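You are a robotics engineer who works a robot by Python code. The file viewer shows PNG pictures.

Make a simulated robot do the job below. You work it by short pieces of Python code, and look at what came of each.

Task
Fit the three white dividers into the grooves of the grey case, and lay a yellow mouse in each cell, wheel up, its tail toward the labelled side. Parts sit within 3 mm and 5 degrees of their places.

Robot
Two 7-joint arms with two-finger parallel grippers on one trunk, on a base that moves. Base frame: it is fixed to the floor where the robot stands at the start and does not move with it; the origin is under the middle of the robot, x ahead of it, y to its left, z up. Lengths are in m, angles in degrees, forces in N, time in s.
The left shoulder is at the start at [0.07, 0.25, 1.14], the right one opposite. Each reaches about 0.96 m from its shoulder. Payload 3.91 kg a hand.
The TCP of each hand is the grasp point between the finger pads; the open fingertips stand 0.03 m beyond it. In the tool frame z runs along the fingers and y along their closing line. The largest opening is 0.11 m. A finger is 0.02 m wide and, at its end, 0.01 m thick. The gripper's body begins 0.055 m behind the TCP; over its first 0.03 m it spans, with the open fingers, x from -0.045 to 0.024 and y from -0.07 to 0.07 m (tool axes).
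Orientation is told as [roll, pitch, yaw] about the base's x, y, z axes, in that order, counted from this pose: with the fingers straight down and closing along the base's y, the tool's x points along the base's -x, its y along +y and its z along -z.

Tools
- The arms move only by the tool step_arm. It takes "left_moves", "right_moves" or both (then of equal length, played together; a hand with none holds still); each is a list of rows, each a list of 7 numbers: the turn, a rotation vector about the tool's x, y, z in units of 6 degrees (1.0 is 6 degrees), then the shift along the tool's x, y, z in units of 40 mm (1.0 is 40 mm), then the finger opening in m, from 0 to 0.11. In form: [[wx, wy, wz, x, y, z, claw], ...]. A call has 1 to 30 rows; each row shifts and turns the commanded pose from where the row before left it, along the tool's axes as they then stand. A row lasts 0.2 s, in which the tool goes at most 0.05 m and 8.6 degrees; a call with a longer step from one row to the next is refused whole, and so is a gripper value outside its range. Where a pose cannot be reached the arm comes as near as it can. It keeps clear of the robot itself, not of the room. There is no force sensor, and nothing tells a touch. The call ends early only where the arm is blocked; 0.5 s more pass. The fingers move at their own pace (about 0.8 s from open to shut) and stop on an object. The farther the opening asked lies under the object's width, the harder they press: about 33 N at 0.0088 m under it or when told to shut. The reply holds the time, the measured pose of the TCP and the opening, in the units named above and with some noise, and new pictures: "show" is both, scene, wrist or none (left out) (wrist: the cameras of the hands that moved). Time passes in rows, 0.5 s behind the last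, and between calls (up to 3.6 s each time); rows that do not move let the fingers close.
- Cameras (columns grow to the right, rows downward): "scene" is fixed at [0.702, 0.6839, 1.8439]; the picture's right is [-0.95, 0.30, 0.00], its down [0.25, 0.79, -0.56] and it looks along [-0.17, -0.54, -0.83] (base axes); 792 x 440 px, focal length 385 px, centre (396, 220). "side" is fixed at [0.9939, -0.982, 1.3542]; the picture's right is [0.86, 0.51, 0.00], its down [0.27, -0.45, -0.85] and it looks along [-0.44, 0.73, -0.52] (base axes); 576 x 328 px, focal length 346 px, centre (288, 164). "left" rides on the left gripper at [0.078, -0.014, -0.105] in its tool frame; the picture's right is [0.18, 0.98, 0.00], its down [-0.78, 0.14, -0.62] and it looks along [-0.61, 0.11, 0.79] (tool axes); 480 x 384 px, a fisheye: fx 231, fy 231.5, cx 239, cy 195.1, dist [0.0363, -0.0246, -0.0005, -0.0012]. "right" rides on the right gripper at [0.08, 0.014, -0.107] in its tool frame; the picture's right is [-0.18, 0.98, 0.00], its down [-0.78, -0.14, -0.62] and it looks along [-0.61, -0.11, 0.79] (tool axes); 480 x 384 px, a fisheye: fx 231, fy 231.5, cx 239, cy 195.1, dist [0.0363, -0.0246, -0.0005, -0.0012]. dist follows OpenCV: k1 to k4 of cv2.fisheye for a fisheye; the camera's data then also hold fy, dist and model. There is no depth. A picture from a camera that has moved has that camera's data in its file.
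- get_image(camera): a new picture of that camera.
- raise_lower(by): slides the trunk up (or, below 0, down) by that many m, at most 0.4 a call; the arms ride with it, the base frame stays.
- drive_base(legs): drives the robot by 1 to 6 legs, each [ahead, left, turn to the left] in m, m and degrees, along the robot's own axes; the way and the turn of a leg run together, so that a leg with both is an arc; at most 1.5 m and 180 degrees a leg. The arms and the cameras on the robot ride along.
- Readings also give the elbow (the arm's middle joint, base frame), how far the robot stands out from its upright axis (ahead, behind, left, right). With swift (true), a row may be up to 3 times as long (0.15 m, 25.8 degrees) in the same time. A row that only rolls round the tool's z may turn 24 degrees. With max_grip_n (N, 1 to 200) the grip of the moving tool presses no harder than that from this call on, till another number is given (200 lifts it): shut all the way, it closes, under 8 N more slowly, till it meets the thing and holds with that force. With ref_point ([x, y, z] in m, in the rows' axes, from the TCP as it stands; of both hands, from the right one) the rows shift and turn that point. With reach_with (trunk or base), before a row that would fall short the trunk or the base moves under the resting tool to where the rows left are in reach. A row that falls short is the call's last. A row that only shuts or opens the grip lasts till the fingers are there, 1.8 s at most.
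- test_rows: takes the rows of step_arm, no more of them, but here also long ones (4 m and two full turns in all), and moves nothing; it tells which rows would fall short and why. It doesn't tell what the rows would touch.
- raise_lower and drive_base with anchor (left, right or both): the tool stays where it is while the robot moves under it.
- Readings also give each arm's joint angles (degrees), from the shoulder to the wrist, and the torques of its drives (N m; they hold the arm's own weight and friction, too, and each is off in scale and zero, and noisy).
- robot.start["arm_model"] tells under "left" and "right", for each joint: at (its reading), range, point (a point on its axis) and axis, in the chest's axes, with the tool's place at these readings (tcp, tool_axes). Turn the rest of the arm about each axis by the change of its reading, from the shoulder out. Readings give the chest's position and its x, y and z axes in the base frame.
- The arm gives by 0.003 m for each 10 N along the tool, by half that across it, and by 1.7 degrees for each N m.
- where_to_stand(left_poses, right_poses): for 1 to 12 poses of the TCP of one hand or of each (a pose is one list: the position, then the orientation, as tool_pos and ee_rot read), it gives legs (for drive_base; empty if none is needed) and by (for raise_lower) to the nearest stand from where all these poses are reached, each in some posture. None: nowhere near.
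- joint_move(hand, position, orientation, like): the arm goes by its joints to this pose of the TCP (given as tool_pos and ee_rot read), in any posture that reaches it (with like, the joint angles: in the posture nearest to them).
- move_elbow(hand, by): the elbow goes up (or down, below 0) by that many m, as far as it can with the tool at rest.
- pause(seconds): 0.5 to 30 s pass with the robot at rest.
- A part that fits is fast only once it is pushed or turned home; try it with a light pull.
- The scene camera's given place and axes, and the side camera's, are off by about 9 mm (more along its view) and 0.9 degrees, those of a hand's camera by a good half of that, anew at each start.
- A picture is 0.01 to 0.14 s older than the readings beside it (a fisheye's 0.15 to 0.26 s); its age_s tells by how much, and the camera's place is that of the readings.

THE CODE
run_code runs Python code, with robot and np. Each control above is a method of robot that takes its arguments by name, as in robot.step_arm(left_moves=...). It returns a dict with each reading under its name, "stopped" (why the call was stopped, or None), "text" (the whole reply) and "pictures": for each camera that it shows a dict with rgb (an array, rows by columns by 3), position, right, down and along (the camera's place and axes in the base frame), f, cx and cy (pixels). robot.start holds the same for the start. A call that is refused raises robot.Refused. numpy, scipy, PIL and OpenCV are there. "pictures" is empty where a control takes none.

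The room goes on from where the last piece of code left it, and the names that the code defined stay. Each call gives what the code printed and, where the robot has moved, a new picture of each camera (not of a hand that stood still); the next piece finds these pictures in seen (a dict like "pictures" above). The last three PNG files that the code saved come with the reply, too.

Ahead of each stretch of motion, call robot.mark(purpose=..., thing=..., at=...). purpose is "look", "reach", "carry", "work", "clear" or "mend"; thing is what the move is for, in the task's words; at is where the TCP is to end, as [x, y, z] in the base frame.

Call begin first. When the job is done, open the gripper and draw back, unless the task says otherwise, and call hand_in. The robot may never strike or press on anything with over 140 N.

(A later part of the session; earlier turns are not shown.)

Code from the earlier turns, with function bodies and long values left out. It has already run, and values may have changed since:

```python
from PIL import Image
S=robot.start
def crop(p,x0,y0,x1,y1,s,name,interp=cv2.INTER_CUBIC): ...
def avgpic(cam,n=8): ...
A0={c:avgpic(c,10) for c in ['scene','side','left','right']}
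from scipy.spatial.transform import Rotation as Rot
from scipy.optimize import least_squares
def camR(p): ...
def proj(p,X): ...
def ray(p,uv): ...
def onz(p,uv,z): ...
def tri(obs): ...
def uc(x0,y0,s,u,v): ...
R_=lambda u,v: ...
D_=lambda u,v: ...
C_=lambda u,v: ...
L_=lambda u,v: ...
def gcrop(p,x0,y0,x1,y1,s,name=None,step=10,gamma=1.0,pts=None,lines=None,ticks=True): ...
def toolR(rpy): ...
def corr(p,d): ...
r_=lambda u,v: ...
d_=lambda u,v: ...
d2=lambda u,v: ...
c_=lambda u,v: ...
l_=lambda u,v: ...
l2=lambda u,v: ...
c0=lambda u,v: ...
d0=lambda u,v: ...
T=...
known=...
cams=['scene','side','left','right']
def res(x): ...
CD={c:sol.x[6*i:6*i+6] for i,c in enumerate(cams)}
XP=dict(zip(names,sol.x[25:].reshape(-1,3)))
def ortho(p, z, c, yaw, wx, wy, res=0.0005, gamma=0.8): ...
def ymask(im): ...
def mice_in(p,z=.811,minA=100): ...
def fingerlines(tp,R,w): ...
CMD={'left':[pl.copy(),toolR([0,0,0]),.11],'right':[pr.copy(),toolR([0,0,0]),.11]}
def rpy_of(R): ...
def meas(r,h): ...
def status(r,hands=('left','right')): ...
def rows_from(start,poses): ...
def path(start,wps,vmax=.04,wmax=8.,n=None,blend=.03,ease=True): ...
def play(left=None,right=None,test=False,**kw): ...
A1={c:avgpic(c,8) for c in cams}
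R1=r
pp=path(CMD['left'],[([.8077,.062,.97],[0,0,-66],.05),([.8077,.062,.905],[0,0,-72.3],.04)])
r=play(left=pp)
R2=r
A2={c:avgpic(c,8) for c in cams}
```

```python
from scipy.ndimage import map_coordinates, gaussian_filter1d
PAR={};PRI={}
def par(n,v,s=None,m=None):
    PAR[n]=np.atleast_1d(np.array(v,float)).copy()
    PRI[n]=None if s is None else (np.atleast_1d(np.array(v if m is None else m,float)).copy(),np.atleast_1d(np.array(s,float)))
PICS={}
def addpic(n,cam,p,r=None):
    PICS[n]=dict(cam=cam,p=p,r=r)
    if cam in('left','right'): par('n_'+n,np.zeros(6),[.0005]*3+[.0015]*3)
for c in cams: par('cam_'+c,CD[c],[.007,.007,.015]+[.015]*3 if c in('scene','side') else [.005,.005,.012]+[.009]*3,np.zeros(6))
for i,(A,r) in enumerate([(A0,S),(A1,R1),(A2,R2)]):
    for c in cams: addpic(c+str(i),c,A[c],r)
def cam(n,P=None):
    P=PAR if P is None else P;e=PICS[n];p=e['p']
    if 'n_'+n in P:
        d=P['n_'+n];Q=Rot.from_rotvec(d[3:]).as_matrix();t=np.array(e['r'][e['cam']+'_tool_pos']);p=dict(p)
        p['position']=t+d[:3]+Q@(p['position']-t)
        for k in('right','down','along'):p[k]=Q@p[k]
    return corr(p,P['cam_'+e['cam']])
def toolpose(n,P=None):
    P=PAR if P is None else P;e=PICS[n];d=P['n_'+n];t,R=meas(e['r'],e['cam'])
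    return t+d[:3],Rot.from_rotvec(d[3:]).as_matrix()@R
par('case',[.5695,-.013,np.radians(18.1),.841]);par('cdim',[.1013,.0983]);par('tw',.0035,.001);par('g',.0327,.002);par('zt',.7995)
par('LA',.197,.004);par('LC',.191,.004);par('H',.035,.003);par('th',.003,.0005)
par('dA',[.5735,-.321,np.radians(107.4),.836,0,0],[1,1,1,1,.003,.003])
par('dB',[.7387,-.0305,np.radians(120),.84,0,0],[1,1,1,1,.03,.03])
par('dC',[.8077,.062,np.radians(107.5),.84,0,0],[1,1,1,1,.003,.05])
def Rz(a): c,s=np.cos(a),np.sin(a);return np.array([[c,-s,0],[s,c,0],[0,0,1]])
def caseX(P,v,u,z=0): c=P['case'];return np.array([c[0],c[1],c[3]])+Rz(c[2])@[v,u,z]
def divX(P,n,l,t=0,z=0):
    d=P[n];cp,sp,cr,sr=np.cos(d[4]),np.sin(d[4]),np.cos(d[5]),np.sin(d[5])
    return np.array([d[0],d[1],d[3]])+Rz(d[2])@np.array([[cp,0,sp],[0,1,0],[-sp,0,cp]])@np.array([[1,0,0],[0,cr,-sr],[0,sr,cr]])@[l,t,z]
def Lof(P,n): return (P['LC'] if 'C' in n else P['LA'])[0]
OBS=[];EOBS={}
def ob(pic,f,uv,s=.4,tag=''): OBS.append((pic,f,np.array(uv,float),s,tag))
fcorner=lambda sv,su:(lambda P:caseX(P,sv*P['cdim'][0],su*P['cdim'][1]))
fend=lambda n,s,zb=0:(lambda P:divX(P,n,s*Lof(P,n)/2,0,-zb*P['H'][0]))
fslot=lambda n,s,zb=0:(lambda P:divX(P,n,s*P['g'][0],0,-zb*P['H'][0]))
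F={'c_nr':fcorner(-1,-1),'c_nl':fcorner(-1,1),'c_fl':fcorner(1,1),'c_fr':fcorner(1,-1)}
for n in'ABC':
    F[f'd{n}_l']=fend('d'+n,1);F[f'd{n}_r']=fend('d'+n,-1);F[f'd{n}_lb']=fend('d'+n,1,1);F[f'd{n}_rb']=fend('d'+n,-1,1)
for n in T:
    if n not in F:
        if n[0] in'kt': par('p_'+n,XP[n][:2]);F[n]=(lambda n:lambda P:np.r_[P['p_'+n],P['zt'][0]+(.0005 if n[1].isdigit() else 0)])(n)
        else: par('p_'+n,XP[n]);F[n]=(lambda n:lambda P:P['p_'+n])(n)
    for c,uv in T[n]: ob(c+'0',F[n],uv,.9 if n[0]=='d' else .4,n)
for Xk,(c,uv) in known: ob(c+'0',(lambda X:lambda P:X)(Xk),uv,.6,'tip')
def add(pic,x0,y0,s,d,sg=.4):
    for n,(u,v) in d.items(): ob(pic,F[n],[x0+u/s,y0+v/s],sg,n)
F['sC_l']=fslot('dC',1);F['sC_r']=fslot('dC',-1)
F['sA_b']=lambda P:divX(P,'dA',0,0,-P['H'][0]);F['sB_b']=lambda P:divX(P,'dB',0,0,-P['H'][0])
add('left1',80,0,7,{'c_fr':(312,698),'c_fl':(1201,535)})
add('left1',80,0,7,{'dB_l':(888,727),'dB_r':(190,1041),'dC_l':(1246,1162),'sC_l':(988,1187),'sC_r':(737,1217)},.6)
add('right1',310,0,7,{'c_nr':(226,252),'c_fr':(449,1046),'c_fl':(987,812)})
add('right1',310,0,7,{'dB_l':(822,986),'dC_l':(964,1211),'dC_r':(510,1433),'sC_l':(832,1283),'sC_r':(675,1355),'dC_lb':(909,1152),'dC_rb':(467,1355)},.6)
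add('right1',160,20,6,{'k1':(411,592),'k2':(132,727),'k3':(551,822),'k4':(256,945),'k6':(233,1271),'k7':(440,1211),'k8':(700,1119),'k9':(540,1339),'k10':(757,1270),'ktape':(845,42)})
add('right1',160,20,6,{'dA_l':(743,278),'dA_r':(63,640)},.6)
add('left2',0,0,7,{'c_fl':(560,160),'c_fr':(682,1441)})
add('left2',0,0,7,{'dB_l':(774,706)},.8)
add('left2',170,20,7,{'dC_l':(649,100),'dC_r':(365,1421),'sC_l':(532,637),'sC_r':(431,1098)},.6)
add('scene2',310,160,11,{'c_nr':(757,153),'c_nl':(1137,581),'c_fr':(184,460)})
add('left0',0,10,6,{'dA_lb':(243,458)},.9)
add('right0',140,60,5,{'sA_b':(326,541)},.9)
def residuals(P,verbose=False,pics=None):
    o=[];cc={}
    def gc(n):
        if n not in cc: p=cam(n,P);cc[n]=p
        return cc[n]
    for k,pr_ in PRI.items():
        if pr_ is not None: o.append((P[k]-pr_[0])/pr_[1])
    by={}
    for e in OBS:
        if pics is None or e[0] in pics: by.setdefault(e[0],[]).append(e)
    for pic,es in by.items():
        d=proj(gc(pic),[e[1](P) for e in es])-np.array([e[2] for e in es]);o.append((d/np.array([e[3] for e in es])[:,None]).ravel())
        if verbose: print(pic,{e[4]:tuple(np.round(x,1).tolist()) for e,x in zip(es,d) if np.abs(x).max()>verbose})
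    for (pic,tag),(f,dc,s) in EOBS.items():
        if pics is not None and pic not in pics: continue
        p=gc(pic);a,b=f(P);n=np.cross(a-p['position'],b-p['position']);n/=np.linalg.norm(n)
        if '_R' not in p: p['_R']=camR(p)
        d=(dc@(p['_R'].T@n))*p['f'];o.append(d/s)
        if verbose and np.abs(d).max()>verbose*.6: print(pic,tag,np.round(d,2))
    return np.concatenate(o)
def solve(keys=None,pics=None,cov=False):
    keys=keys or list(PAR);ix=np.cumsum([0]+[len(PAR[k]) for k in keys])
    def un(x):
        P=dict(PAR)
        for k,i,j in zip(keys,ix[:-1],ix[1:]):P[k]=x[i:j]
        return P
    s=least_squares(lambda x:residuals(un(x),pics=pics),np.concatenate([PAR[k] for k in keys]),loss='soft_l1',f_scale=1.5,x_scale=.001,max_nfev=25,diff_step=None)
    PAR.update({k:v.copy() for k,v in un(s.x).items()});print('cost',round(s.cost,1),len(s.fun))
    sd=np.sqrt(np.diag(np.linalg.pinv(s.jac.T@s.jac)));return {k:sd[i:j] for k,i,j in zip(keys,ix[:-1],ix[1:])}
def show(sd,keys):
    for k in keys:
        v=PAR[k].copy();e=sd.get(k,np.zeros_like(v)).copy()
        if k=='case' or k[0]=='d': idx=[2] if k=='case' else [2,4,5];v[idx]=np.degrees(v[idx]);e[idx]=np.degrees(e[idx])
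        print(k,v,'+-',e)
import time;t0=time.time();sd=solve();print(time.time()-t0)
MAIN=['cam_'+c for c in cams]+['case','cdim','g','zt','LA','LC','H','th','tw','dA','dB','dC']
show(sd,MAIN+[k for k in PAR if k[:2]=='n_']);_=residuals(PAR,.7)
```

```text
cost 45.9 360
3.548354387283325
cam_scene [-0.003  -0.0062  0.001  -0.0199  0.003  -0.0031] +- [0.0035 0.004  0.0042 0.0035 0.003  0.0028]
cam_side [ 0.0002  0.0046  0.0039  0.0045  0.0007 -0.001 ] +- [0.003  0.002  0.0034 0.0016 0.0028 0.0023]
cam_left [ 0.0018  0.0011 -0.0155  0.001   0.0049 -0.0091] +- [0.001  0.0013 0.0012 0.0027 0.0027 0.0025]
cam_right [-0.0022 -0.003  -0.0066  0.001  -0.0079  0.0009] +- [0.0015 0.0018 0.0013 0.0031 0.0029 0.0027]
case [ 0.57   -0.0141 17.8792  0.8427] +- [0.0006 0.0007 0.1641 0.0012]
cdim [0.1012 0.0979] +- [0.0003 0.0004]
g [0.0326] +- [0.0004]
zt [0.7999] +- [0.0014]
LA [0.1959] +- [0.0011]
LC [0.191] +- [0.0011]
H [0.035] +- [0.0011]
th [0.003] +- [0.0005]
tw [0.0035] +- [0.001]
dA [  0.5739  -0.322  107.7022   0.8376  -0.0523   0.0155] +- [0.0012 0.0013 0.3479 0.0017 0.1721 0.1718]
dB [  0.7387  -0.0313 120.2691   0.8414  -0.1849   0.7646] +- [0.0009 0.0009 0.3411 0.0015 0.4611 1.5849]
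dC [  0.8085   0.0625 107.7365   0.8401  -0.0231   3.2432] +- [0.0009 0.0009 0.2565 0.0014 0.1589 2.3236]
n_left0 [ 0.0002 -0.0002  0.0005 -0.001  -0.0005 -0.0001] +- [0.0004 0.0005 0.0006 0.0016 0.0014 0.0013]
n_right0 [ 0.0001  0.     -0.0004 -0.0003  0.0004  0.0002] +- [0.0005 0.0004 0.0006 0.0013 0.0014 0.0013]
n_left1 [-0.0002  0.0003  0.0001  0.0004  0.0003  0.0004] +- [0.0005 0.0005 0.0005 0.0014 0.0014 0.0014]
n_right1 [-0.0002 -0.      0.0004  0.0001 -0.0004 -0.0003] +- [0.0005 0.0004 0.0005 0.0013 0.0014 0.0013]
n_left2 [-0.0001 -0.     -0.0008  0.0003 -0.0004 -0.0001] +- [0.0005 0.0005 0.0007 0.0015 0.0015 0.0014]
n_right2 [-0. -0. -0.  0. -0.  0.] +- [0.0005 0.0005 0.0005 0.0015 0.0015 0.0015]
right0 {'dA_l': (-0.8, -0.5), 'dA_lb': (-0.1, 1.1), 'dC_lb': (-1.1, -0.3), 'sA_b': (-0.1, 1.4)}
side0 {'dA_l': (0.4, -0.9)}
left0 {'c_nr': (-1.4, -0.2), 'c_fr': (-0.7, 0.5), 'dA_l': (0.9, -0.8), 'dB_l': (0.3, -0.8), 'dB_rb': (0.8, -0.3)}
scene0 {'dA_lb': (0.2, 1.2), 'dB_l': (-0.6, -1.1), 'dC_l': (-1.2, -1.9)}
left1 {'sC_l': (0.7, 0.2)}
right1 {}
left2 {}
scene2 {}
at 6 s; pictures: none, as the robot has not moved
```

```python
def camdirs(p,uv): return ray(p,uv)@camR(p)
def profile(p,a,b,t0,t1,W=5,ch=None):
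    ts=np.linspace(t0,t1,24);X=a+ts[:,None]*(b-a);q=proj(p,X);tg=np.gradient(q,axis=0);tg/=np.linalg.norm(tg,axis=1)[:,None]
    nn=np.stack([-tg[:,1],tg[:,0]],1);s=np.arange(-W,W+.01,.1)
    Q=q[:,None,:]+s[None,:,None]*nn[:,None,:]
    im=p['rgb'].astype(np.float32);g=im[...,0] if ch is None else im@np.array(ch,np.float32)
    H_,W_=g.shape
    if Q[...,0].min()<1 or Q[...,1].min()<1 or Q[...,0].max()>W_-2 or Q[...,1].max()>H_-2: return None
    v=map_coordinates(g,[Q[...,1],Q[...,0]],order=3)
    return s,v.mean(0),(q[11]+q[12])/2,(nn[11]+nn[12])/2
def peak(s,d,lo,hi):
    m=np.where((s>=lo)&(s<=hi))[0];i=m[np.argmax(d[m])]
    if i in(m[0],m[-1]): return None
    return s[i]+.1*.5*(d[i-1]-d[i+1])/(d[i-1]-2*d[i]+d[i+1]),d[i]
def edge(pic,tag,f,spans,kind,inside=None,win=1.5,sg=.25,minc=6,wid=None,ch=None):
    """kind ridge: bright line centred on f; step: bright on the side of point inside"""
    p=cam(pic);a,b=f(PAR);uv=[];rep=[]
    for t0,t1 in spans:
        o=profile(p,a,b,t0,t1,7,ch)
        if o is None: continue
        s,v,q,n=o;d=np.gradient(gaussian_filter1d(v,3),s)
        if kind=='ridge':
            X=a+(t0+t1)/2*(b-a);side=np.cross(b-a,[0,0,1.]);side/=np.linalg.norm(side)
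            hw=max(abs((proj(p,X+side*wid/2)[0]-proj(p,X)[0])@n),.85)
            e1=peak(s,d,-hw-win,-hw+win);e2=peak(s,-d,hw-win,hw+win)
            if e1 is None or e2 is None or min(e1[1],e2[1])<minc or e2[0]<e1[0]: continue
            off=(e1[0]+e2[0])/2;rep.append((round(off,2),round((e2[0]-e1[0])/2/hw,2)))
        else:
            X=a+(t0+t1)/2*(b-a);sgn=np.sign((proj(p,X+np.array(inside))[0]-proj(p,X)[0])@n)
            e=peak(s,sgn*d,-win,win)
            if e is None or e[1]<minc: continue
            off=e[0];rep.append(round(off,2))
        uv.append(q+off*n)
    if uv: EOBS[(pic,tag)]=(f,camdirs(p,np.array(uv)),sg)
    elif (pic,tag) in EOBS: del EOBS[(pic,tag)]
    return rep
def sp(a,b,n): e=np.linspace(a,b,n+1);return list(zip(e[:-1],e[1:]))
def rimf(side):
    s={'n':((-1,-1),(-1,1)),'f':((1,-1),(1,1)),'r':((-1,-1),(1,-1)),'l':((-1,1),(1,1))}[side]
    return lambda P:tuple(caseX(P,x*P['cdim'][0],y*P['cdim'][1]) for x,y in s)
ALL=sp(.05,.28,1)+sp(.38,.45,1)+sp(.55,.62,1)+sp(.72,.95,1)
RIM={'left0':{'n':ALL,'l':ALL,'f':[(.05,.25),(.75,.95)],'r':sp(.55,.95,2)},
'right0':{'n':[(.05,.25),(.8,.95)],'l':ALL,'r':sp(.05,.4,2),'f':sp(.6,.95,2)},
'left1':{'f':ALL,'l':sp(.55,.95,3),'r':sp(.4,.95,3)},
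'right1':{'n':[(.05,.25)],'l':sp(.35,.95,3),'r':ALL,'f':ALL},
'left2':{'f':ALL,'l':sp(.6,.95,2),'r':sp(.3,.95,3)},
'scene0':{'f':ALL,'l':sp(.55,.95,2),'r':sp(.3,.95,3)},
'scene2':{'n':ALL,'l':sp(.05,.6,3),'r':ALL},
'side0':{'l':ALL,'r':ALL,'f':ALL,'n':ALL}}
for pic,d in RIM.items():
    for sd_,spn in d.items(): print(pic,sd_,edge(pic,'rim'+sd_,rimf(sd_),spn,'ridge',wid=.0035,win=1.3))
dline=lambda n,ts,zb:(lambda P:(divX(P,n,-Lof(P,n)/2,ts*P['th'][0]/2,-zb*P['H'][0]),divX(P,n,Lof(P,n)/2,ts*P['th'][0]/2,-zb*P['H'][0])))
def divedges(pic,n,spans,spansb=None,win=1.5,sg=.25,verbose=True):
    p=cam(pic);c=divX(PAR,n,0);t=divX(PAR,n,0,1)-c;s=np.sign((p['position']-c)@t);up=divX(PAR,n,0,0,1)-c
    a=edge(pic,n+'top',dline(n,-s,0),spans,'step',inside=s*t*.002-up*.002,win=win,sg=sg)
    b=edge(pic,n+'bot',dline(n,s,1),spans if spansb is None else spansb,'step',inside=-s*t*.002+up*.002,win=win,sg=sg*1.6,minc=4)
    if verbose: print(pic,n,a,b)
D4=sp(.06,.28,1)+sp(.38,.46,1)+sp(.54,.62,1)+sp(.72,.94,1)
divedges('left2','dC',D4,[(.04,.12),(.4,.6),(.88,.96)]);divedges('left1','dC',sp(.12,.28,1)+D4[1:],[(.4,.6),(.88,.96)]);divedges('right1','dC',D4,[(.04,.12),(.4,.6),(.88,.96)])
divedges('left2','dB',sp(.25,.95,4),sp(.6,.95,2));divedges('left1','dB',[(.04,.18),(.3,.42),(.6,.75),(.75,.95)],[(.04,.15),(.3,.42),(.6,.75),(.75,.95)]);divedges('right1','dB',[(.2,.4),(.6,.75),(.75,.9)],[(.2,.42),(.55,.75)])
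divedges('right1','dA',D4);divedges('right0','dA',sp(.2,.95,3))
for n in('dA','dB'): divedges('scene0',n,sp(.15,.95,3),[],sg=.4);divedges('side0',n,sp(.05,.95,3),[],sg=.4)
sd=solve();show(sd,MAIN);_=residuals(PAR,.7)
```

```text
left0 n [(np.float64(-0.29), np.float64(1.11)), (np.float64(-0.16), np.float64(1.11)), (np.float64(-0.24), np.float64(1.0)), (np.float64(-0.22), np.float64(1.0))]
left0 l [(np.float64(0.27), np.float64(1.01)), (np.float64(0.26), np.float64(0.95)), (np.float64(0.39), np.float64(0.96)), (np.float64(0.34), np.float64(0.98))]
left0 f [(np.float64(0.08), np.float64(1.25)), (np.float64(0.18), np.float64(1.2))]
left0 r []
right0 n [(np.float64(-0.13), np.float64(1.22)), (np.float64(-0.07), np.float64(1.23))]
right0 l [(np.float64(-0.23), np.float64(1.19)), (np.float64(-0.18), np.float64(1.17)), (np.float64(-0.27), np.float64(1.18)), (np.float64(-0.21), np.float64(1.15))]
right0 r [(np.float64(0.35), np.float64(1.32)), (np.float64(0.52), np.float64(1.48))]
right0 f [(np.float64(0.19), np.float64(1.39)), (np.float64(0.19), np.float64(1.21))]
left1 f [(np.float64(0.18), np.float64(1.11)), (np.float64(0.14), np.float64(1.09)), (np.float64(0.18), np.float64(1.09)), (np.float64(0.13), np.float64(1.11))]
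left1 l [(np.float64(0.32), np.float64(1.06)), (np.float64(0.21), np.float64(1.01)), (np.float64(0.32), np.float64(1.13))]
left1 r [(np.float64(0.86), np.float64(1.06)), (np.float64(0.81), np.float64(1.12)), (np.float64(0.78), np.float64(1.14))]
right1 n [(np.float64(0.0), np.float64(1.07))]
right1 l [(np.float64(-0.08), np.float64(1.06)), (np.float64(-0.0), np.float64(1.05)), (np.float64(0.05), np.float64(1.1))]
right1 r [(np.float64(0.37), np.float64(1.09)), (np.float64(0.37), np.float64(1.09)), (np.float64(0.39), np.float64(1.1)), (np.float64(0.36), np.float64(1.17))]
right1 f [(np.float64(0.13), np.float64(1.37)), (np.float64(0.06), np.float64(1.21)), (np.float64(0.19), np.float64(1.33)), (np.float64(0.17), np.float64(1.31))]
left2 f [(np.float64(-0.4), np.float64(1.02)), (np.float64(-0.23), np.float64(0.88)), (np.float64(-0.37), np.float64(0.98))]
left2 l []
left2 r [(np.float64(0.47), np.float64(1.14)), (np.float64(0.46), np.float64(1.1)), (np.float64(0.59), np.float64(1.13))]
scene0 f [(np.float64(-0.06), np.float64(0.81)), (np.float64(-0.03), np.float64(0.76)), (np.float64(-0.11), np.float64(0.81)), (np.float64(-0.11), np.float64(0.79))]
scene0 l [(np.float64(0.6), np.float64(0.84)), (np.float64(0.54), np.float64(0.81))]
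scene0 r [(np.float64(0.39), np.float64(0.69)), (np.float64(0.38), np.float64(0.7)), (np.float64(0.38), np.float64(0.72))]
scene2 n [(np.float64(-0.13), np.float64(0.78)), (np.float64(-0.14), np.float64(0.8)), (np.float64(-0.15), np.float64(0.79)), (np.float64(-0.16), np.float64(0.76))]
scene2 l [(np.float64(0.5), np.float64(0.79)), (np.float64(0.57), np.float64(0.81)), (np.float64(0.51), np.float64(0.81))]
scene2 r [(np.float64(0.37), np.float64(0.7)), (np.float64(0.37), np.float64(0.72)), (np.float64(0.39), np.float64(0.7)), (np.float64(0.37), np.float64(0.71))]
side0 l [(np.float64(-0.26), np.float64(0.77)), (np.float64(-0.26), np.float64(0.75)), (np.float64(-0.18), np.float64(0.77)), (np.float64(-0.08), np.float64(0.76))]
side0 r [(np.float64(0.07), np.float64(0.74)), (np.float64(-0.19), np.float64(0.77)), (np.float64(-0.38), np.float64(0.79)), (np.float64(-0.17), np.float64(0.8))]
side0 f [(np.float64(-0.07), np.float64(0.84)), (np.float64(-0.16), np.float64(0.76)), (np.float64(0.1), np.float64(0.79)), (np.float64(-0.18), np.float64(0.88))]
side0 n [(np.float64(-0.42), np.float64(0.79)), (np.float64(-0.26), np.float64(0.76)), (np.float64(-0.23), np.float64(0.81)), (np.float64(-0.33), np.float64(0.76))]
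left2 dC [np.float64(-0.11), np.float64(-0.09), np.float64(-0.04), np.float64(-0.02)] []
left1 dC [np.float64(0.09), np.float64(-0.01), np.float64(0.05), np.float64(-0.04)] [np.float64(0.12), np.float64(-0.01)]
right1 dC [np.float64(0.38), np.float64(0.35), np.float64(0.3), np.float64(0.3)] [np.float64(-0.4), np.float64(-0.38), np.float64(-0.23)]
left2 dB [np.float64(0.02), np.float64(0.05), np.float64(0.07), np.float64(-0.02)] []
left1 dB [np.float64(0.17), np.float64(0.05), np.float64(-0.11), np.float64(-0.18)] [np.float64(0.05), np.float64(-0.1), np.float64(-0.21), np.float64(-0.22)]
right1 dB [np.float64(0.2), np.float64(0.15), np.float64(0.1)] [np.float64(-0.89), np.float64(-0.98)]
right1 dA [np.float64(0.35), np.float64(0.23), np.float64(0.19), np.float64(0.1)] [np.float64(-0.15), np.float64(-0.26), np.float64(-0.17), np.float64(-0.35)]
right0 dA [np.float64(0.22), np.float64(0.11), np.float64(0.05)] [np.float64(-0.61), np.float64(-0.69), np.float64(-0.75)]
scene0 dA [np.float64(-0.16), np.float64(-0.22), np.float64(-0.22)] []
side0 dA [np.float64(-0.18), np.float64(-0.24), np.float64(-0.35)] []
scene0 dB [np.float64(-0.26), np.float64(-0.34), np.float64(-0.4)] []
side0 dB [np.float64(-0.01), np.float64(-0.04), np.float64(-0.07)] []
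cost 64.1 504
cam_scene [-0.0021 -0.0062 -0.0017 -0.0203  0.0025 -0.0032] +- [0.0029 0.0037 0.0035 0.0032 0.0025 0.0025]
cam_side [ 0.0004  0.0045  0.0036  0.0045  0.001  -0.002 ] +- [0.0028 0.0018 0.003  0.0014 0.0025 0.0021]
cam_left [ 0.0015  0.0011 -0.0161 -0.0005  0.0068 -0.009 ] +- [0.0009 0.001  0.0011 0.0021 0.0025 0.0022]
cam_right [-0.002  -0.0027 -0.0067  0.0007 -0.0077  0.0004] +- [0.0012 0.0015 0.0012 0.0024 0.0024 0.0024]
case [ 0.5701 -0.0144 17.9098  0.8436] +- [0.0005 0.0006 0.1466 0.0011]
cdim [0.1013 0.0981] +- [0.0003 0.0003]
g [0.0326] +- [0.0004]
zt [0.8] +- [0.0012]
LA [0.1957] +- [0.001]
LC [0.1907] +- [0.001]
H [0.0372] +- [0.0008]
th [0.0032] +- [0.0003]
tw [0.0035] +- [0.001]
dA [  0.5742  -0.3218 107.8674   0.8387  -0.0572   0.0459] +- [0.0009 0.0011 0.2099 0.0013 0.1695 0.1703]
dB [  0.7388  -0.031  120.4158   0.8419  -0.055    0.3366] +- [0.0007 0.0008 0.1943 0.0011 0.2556 0.6617]
dC [  0.8084   0.0628 107.7935   0.8413  -0.0353   1.0065] +- [0.0008 0.0008 0.1899 0.0012 0.1516 1.1143]
right0 {'dA_l': (-0.9, -0.5), 'dC_lb': (-1.3, -0.4), 'sA_b': (-0.0, 0.9)}
side0 {'dA_l': (0.2, -1.2), 'dA_r': (0.0, -0.9), 'dC_r': (0.2, -0.8)}
left0 {'c_nr': (-2.0, -0.2), 'c_fr': (-1.1, 0.7), 'dA_l': (0.5, -0.8), 'dB_l': (0.2, -0.9), 'dB_rb': (1.2, -0.7)}
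scene0 {'dA_lb': (0.2, 1.4), 'dB_l': (-0.6, -1.4), 'dC_l': (-1.2, -2.4)}
left1 {'c_fr': (-0.8, 0.3), 'dB_l': (-0.8, 0.2)}
right1 {'dC_rb': (-0.7, 0.5)}
left2 {}
scene2 {}
at 6 s; pictures: none, as the robot has not moved
```

```python
def offset(h,pic):
    t,R=toolpose(pic);return CMD[h][0]-t, rpy_of(CMD[h][1])-rpy_of(R)
o,oe=offset('left','left2');print(o,oe)
c=PAR['dC'];tgt=np.array([c[0],c[1],.845])+o*[1,1,.5];e=[0,0,np.degrees(c[2])-180+oe[2]*.5]
robot.mark(purpose='reach',thing='white divider in the rack',at=[float(c[0]),float(c[1]),.845])
pp=path(CMD['left'],[(tgt+[0,0,.035],e,.03),(tgt,e,.02)],vmax=.02,blend=.01)
r=play(left=pp+[(pp[-1][0],pp[-1][1],0.0)]);status(r,['left'])
R3=r;A3={c:avgpic(c,8) for c in cams}
gcrop(A3['left'],100,0,380,260,5,'a.png',gamma=.8)
```

```text
[ 0.0023  0.0003 -0.0001] [-0.0416 -0.0121 -0.2141]
t 7.5 stopped None
left [0.8074, 0.0617, 0.8468] [-0.2, 0.2, -72.0] w 0.0016 | cmd [0.8106 0.0631 0.845 ] [  0.     0.   -72.31]
   q [76.4, 26.8, -83.3, 80.0, 78.0, -88.4, -19.5] tq [27.04, 1.28, 8.47, 2.21, -0.56, -0.06, 0.27] el [0.5637, 0.3429, 1.052]
at 8 s; pictures: scene, left, side, a.png
```

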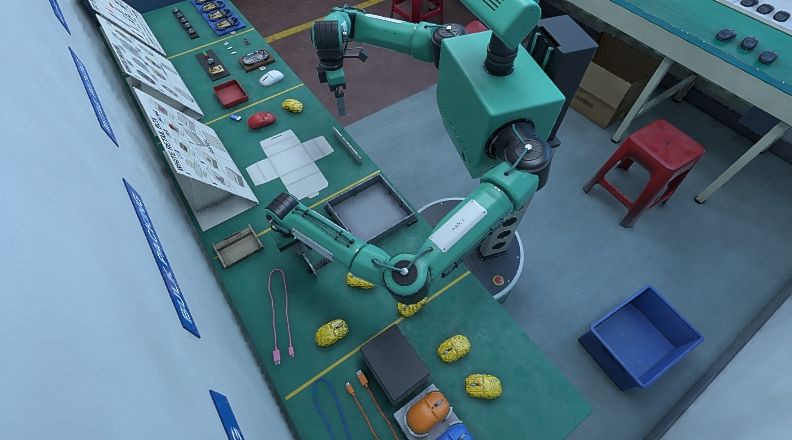

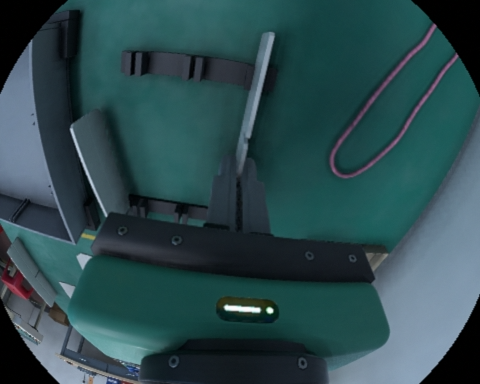

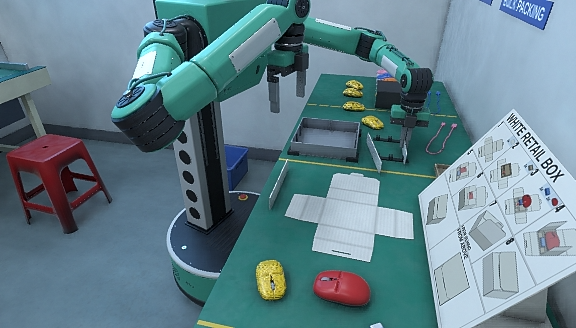

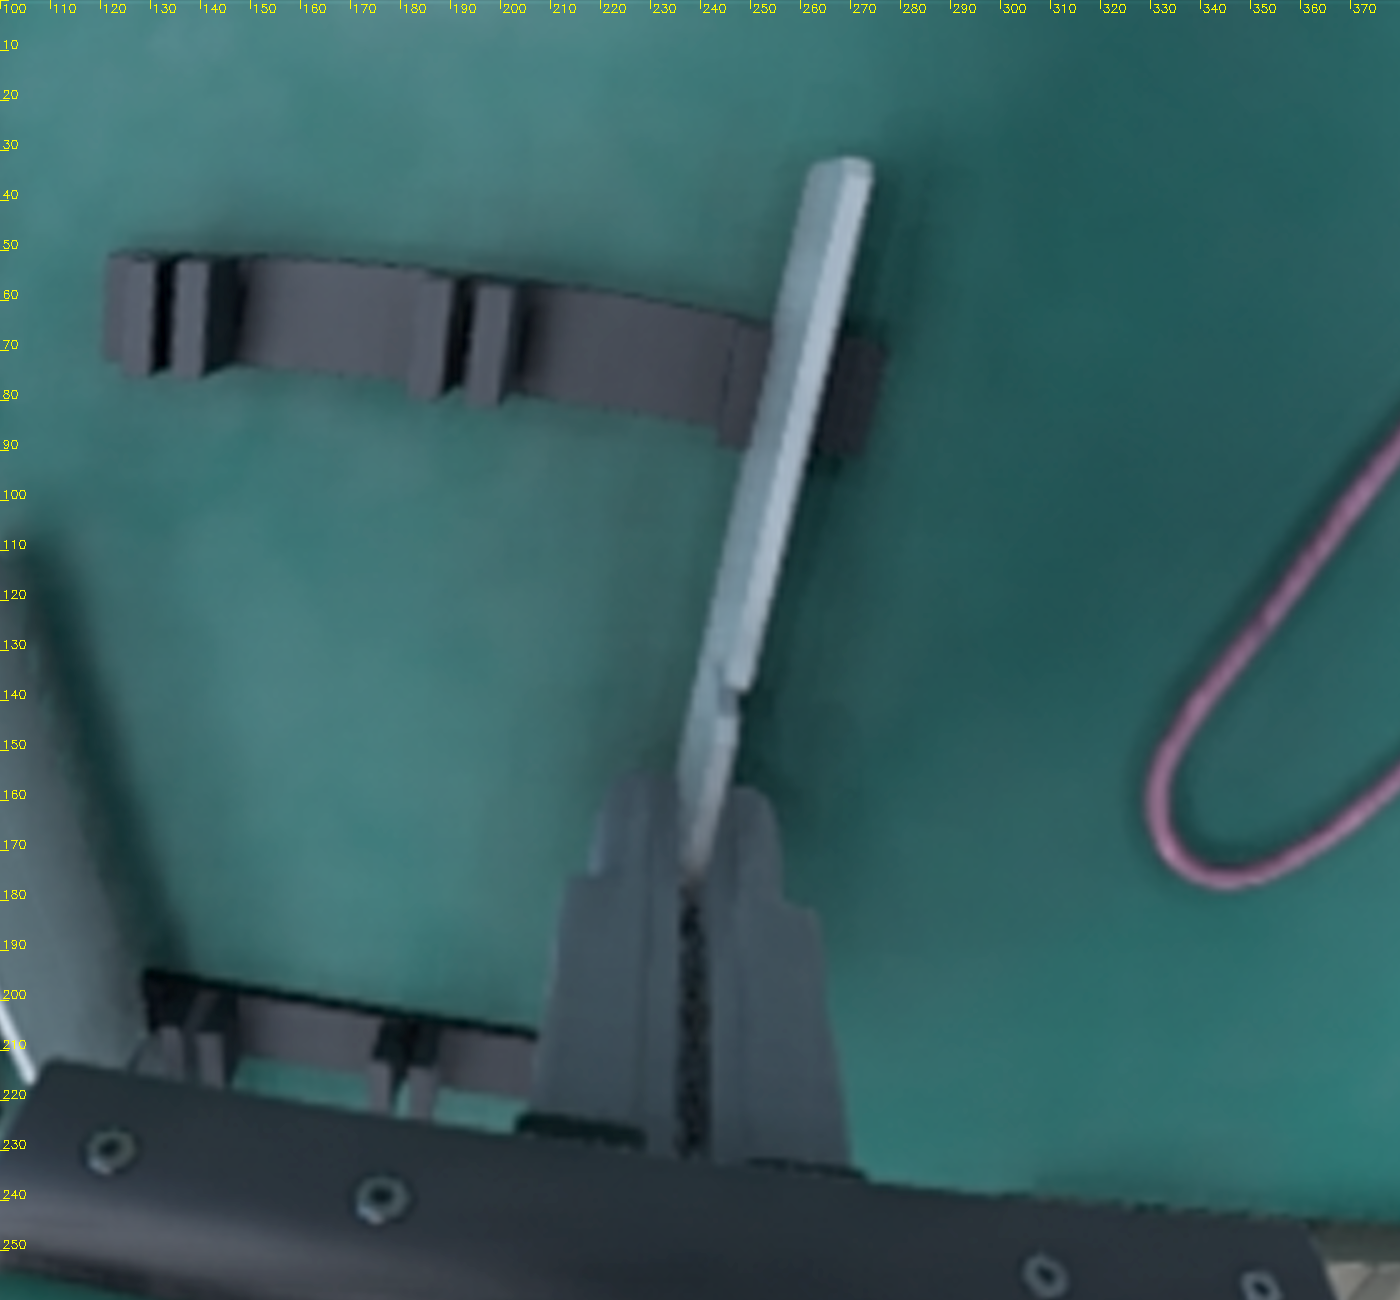

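```python
for c in cams: addpic(c+'3',c,A3[c],R3)
cs=PAR['case'];o=np.array([.0025,.001,-.001])
robot.mark(purpose='carry',thing='white divider with two slots',at=[float(cs[0]),float(cs[1]),.846])
p0=CMD['left'][0];e0=list(rpy_of(CMD['left'][1]));e=[0,0,np.degrees(cs[2])-90-.2]
tg=np.array([cs[0],cs[1],.895])+o
pp=path(CMD['left'],[(p0+[0,0,.075],e0,0),(tg+[0,0,.03],e,0),(tg,e,0)],vmax=.032,blend=.025)
for q in pp: print(q[0])
r=play(left=pp);status(r)
R4=r;A4={c:avgpic(c,8) for c in cams}
for c in cams: addpic(c+'4',c,A4[c],R4)
gcrop(A4['left'],60,0,440,260,4,'a.png',gamma=.8)
gcrop(A4['right'],310,0,480,170,7,'b.png',gamma=.8)
```

```text
[0.8106 0.0631 0.8552]
[0.8106 0.0631 0.877 ]
[0.8094 0.0627 0.9048]
[0.7952 0.0581 0.9192]
[0.7685 0.0495 0.9207]
[0.7408 0.0406 0.9211]
[0.713  0.0317 0.9216]
[0.6853 0.0228 0.9221]
[0.6576 0.0139 0.9226]
[0.6299 0.005  0.923 ]
[ 0.6022 -0.0039  0.9235]
[ 0.5796 -0.0112  0.9185]
[ 0.5729 -0.0133  0.9039]
[ 0.5726 -0.0134  0.894 ]
t 10.8 stopped None
left [0.5704, -0.0121, 0.8965] [-0.1, 0.2, -71.9] w 0.0015 | cmd [ 0.5726 -0.0134  0.894 ] [  0.     0.   -72.29]
   q [76.2, 28.7, -83.9, 121.9, 79.3, -95.9, 19.9] tq [20.03, 0.05, 8.25, 3.35, -0.27, -0.01, 0.41] el [0.5593, 0.3542, 1.0544]
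right [0.5865, -0.2968, 1.0696] [0.0, 0.1, 0.1] w 0.1097 | cmd [ 0.5866 -0.2963  1.0696] [0.05 0.15 0.05]
   q [79.4, 49.6, -55.6, 124.8, -80.4, 115.3, -104.7] tq [15.63, 1.11, 8.57, -0.72, 0.02, -0.2, -0.02] el [0.4807, -0.6164, 1.0995]
at 11 s; pictures: scene, left, side, a.png, b.png
```

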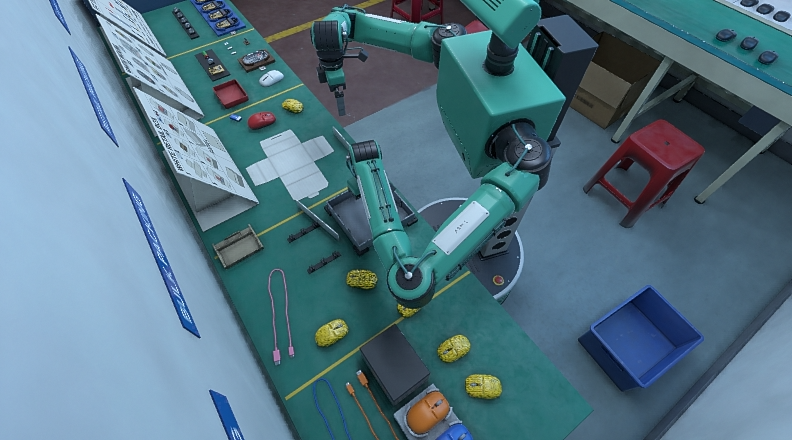

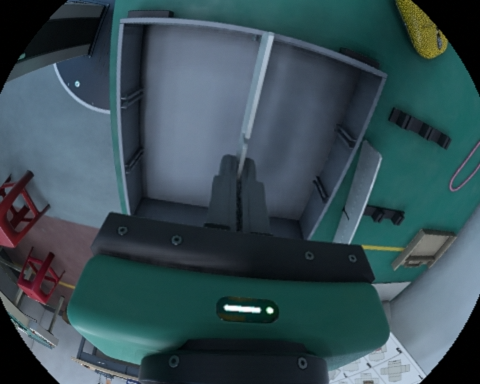

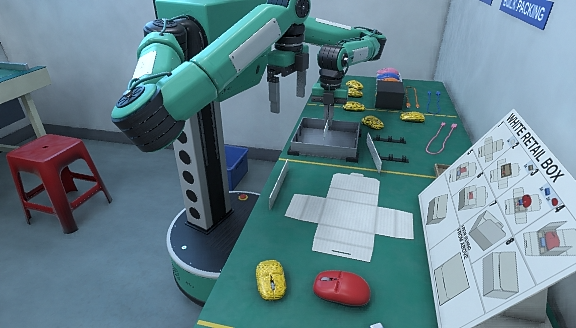

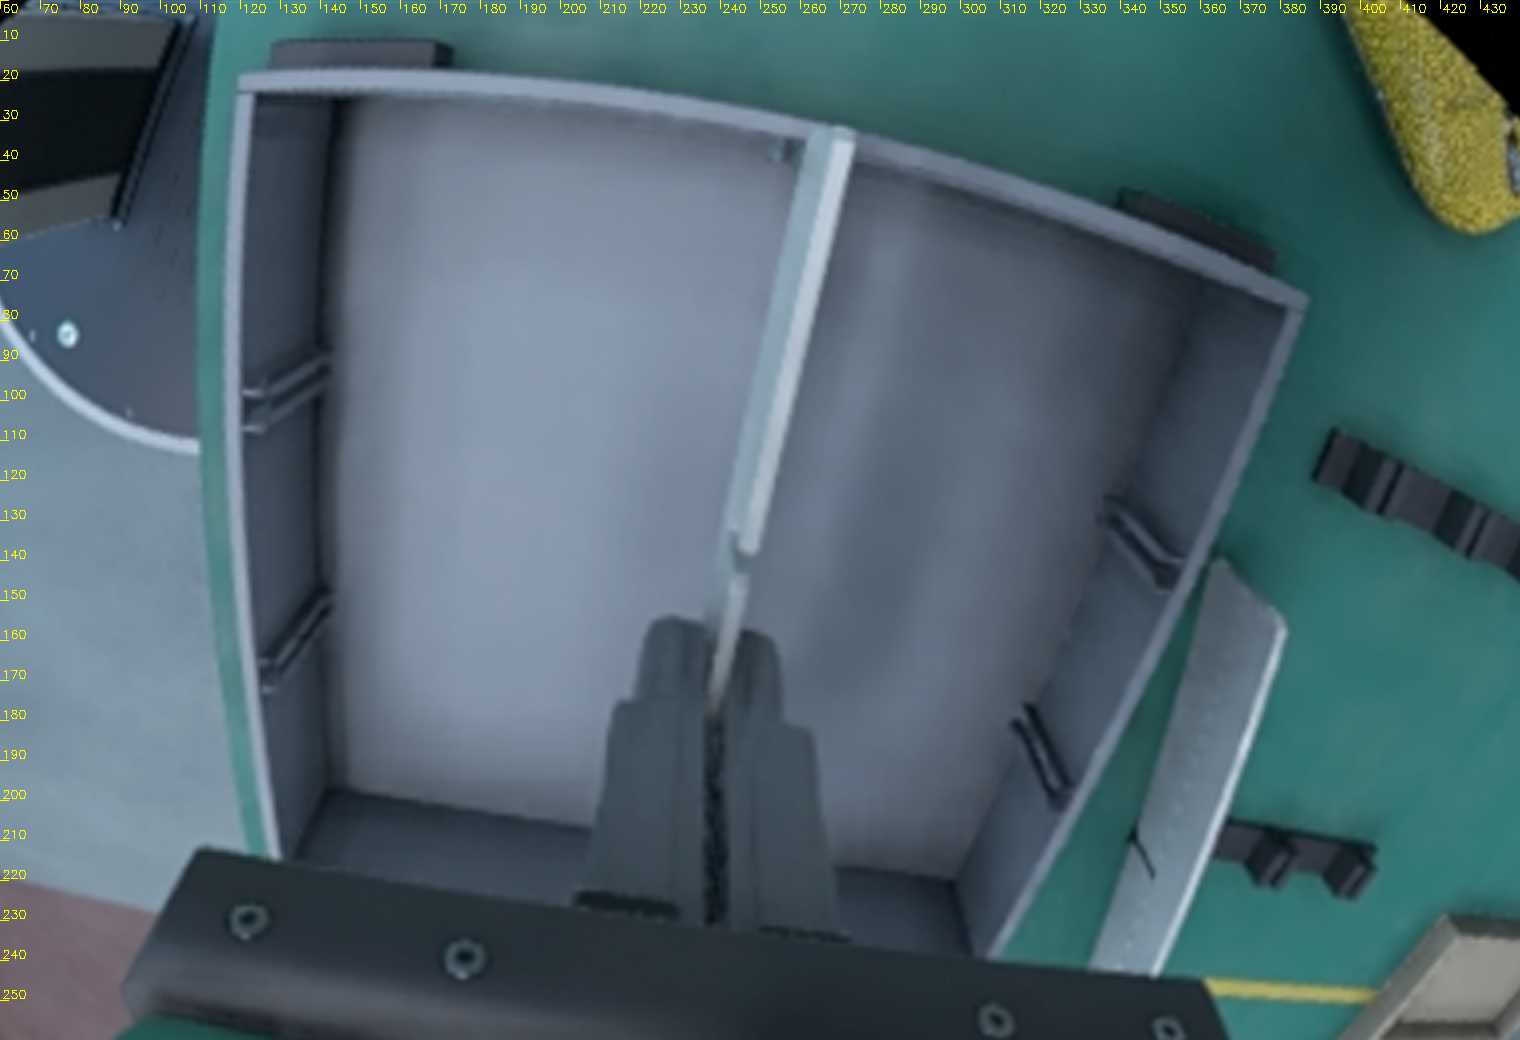

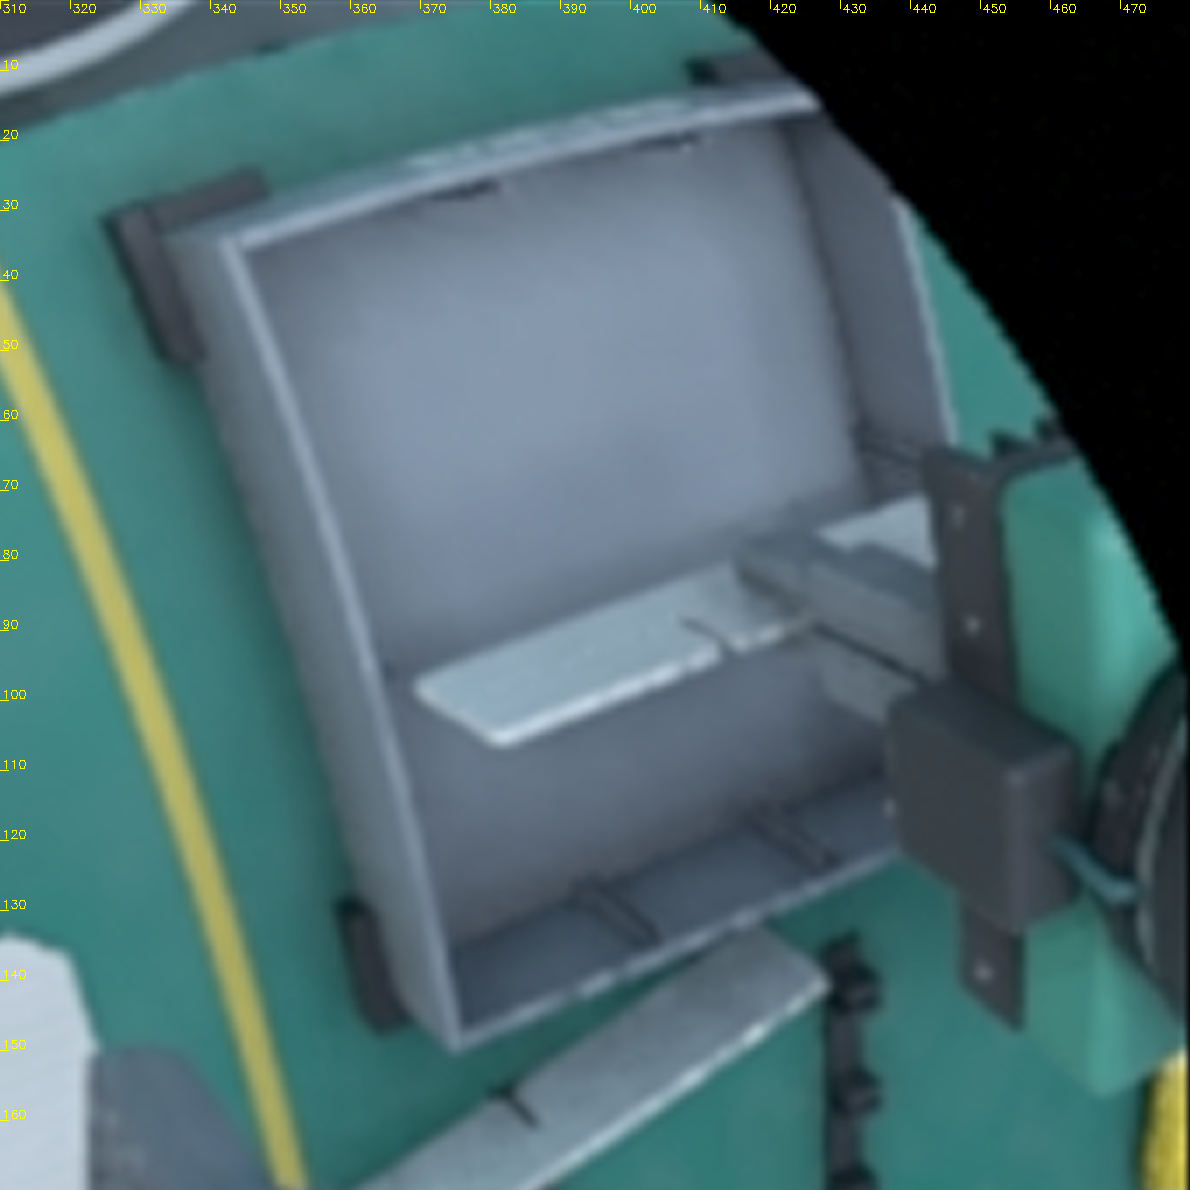

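```python
a=gcrop(A4['left'],235,20,295,70,12,gamma=.8);b=gcrop(A4['left'],220,120,280,170,12,gamma=.8)
c=gcrop(A4['left'],110,80,170,130,12,gamma=.8);d=gcrop(A4['left'],315,110,375,160,12,gamma=.8)
Image.fromarray(np.vstack([np.hstack([a,b]),np.hstack([c,d])])).save('a.png')
gcrop(A4['side'],280,80,380,170,12,'b.png',gamma=.8)
gcrop(A4['right'],350,60,450,120,14,'c.png',gamma=.8)
```

```text
at 11 s; pictures: a.png, b.png, c.png
```

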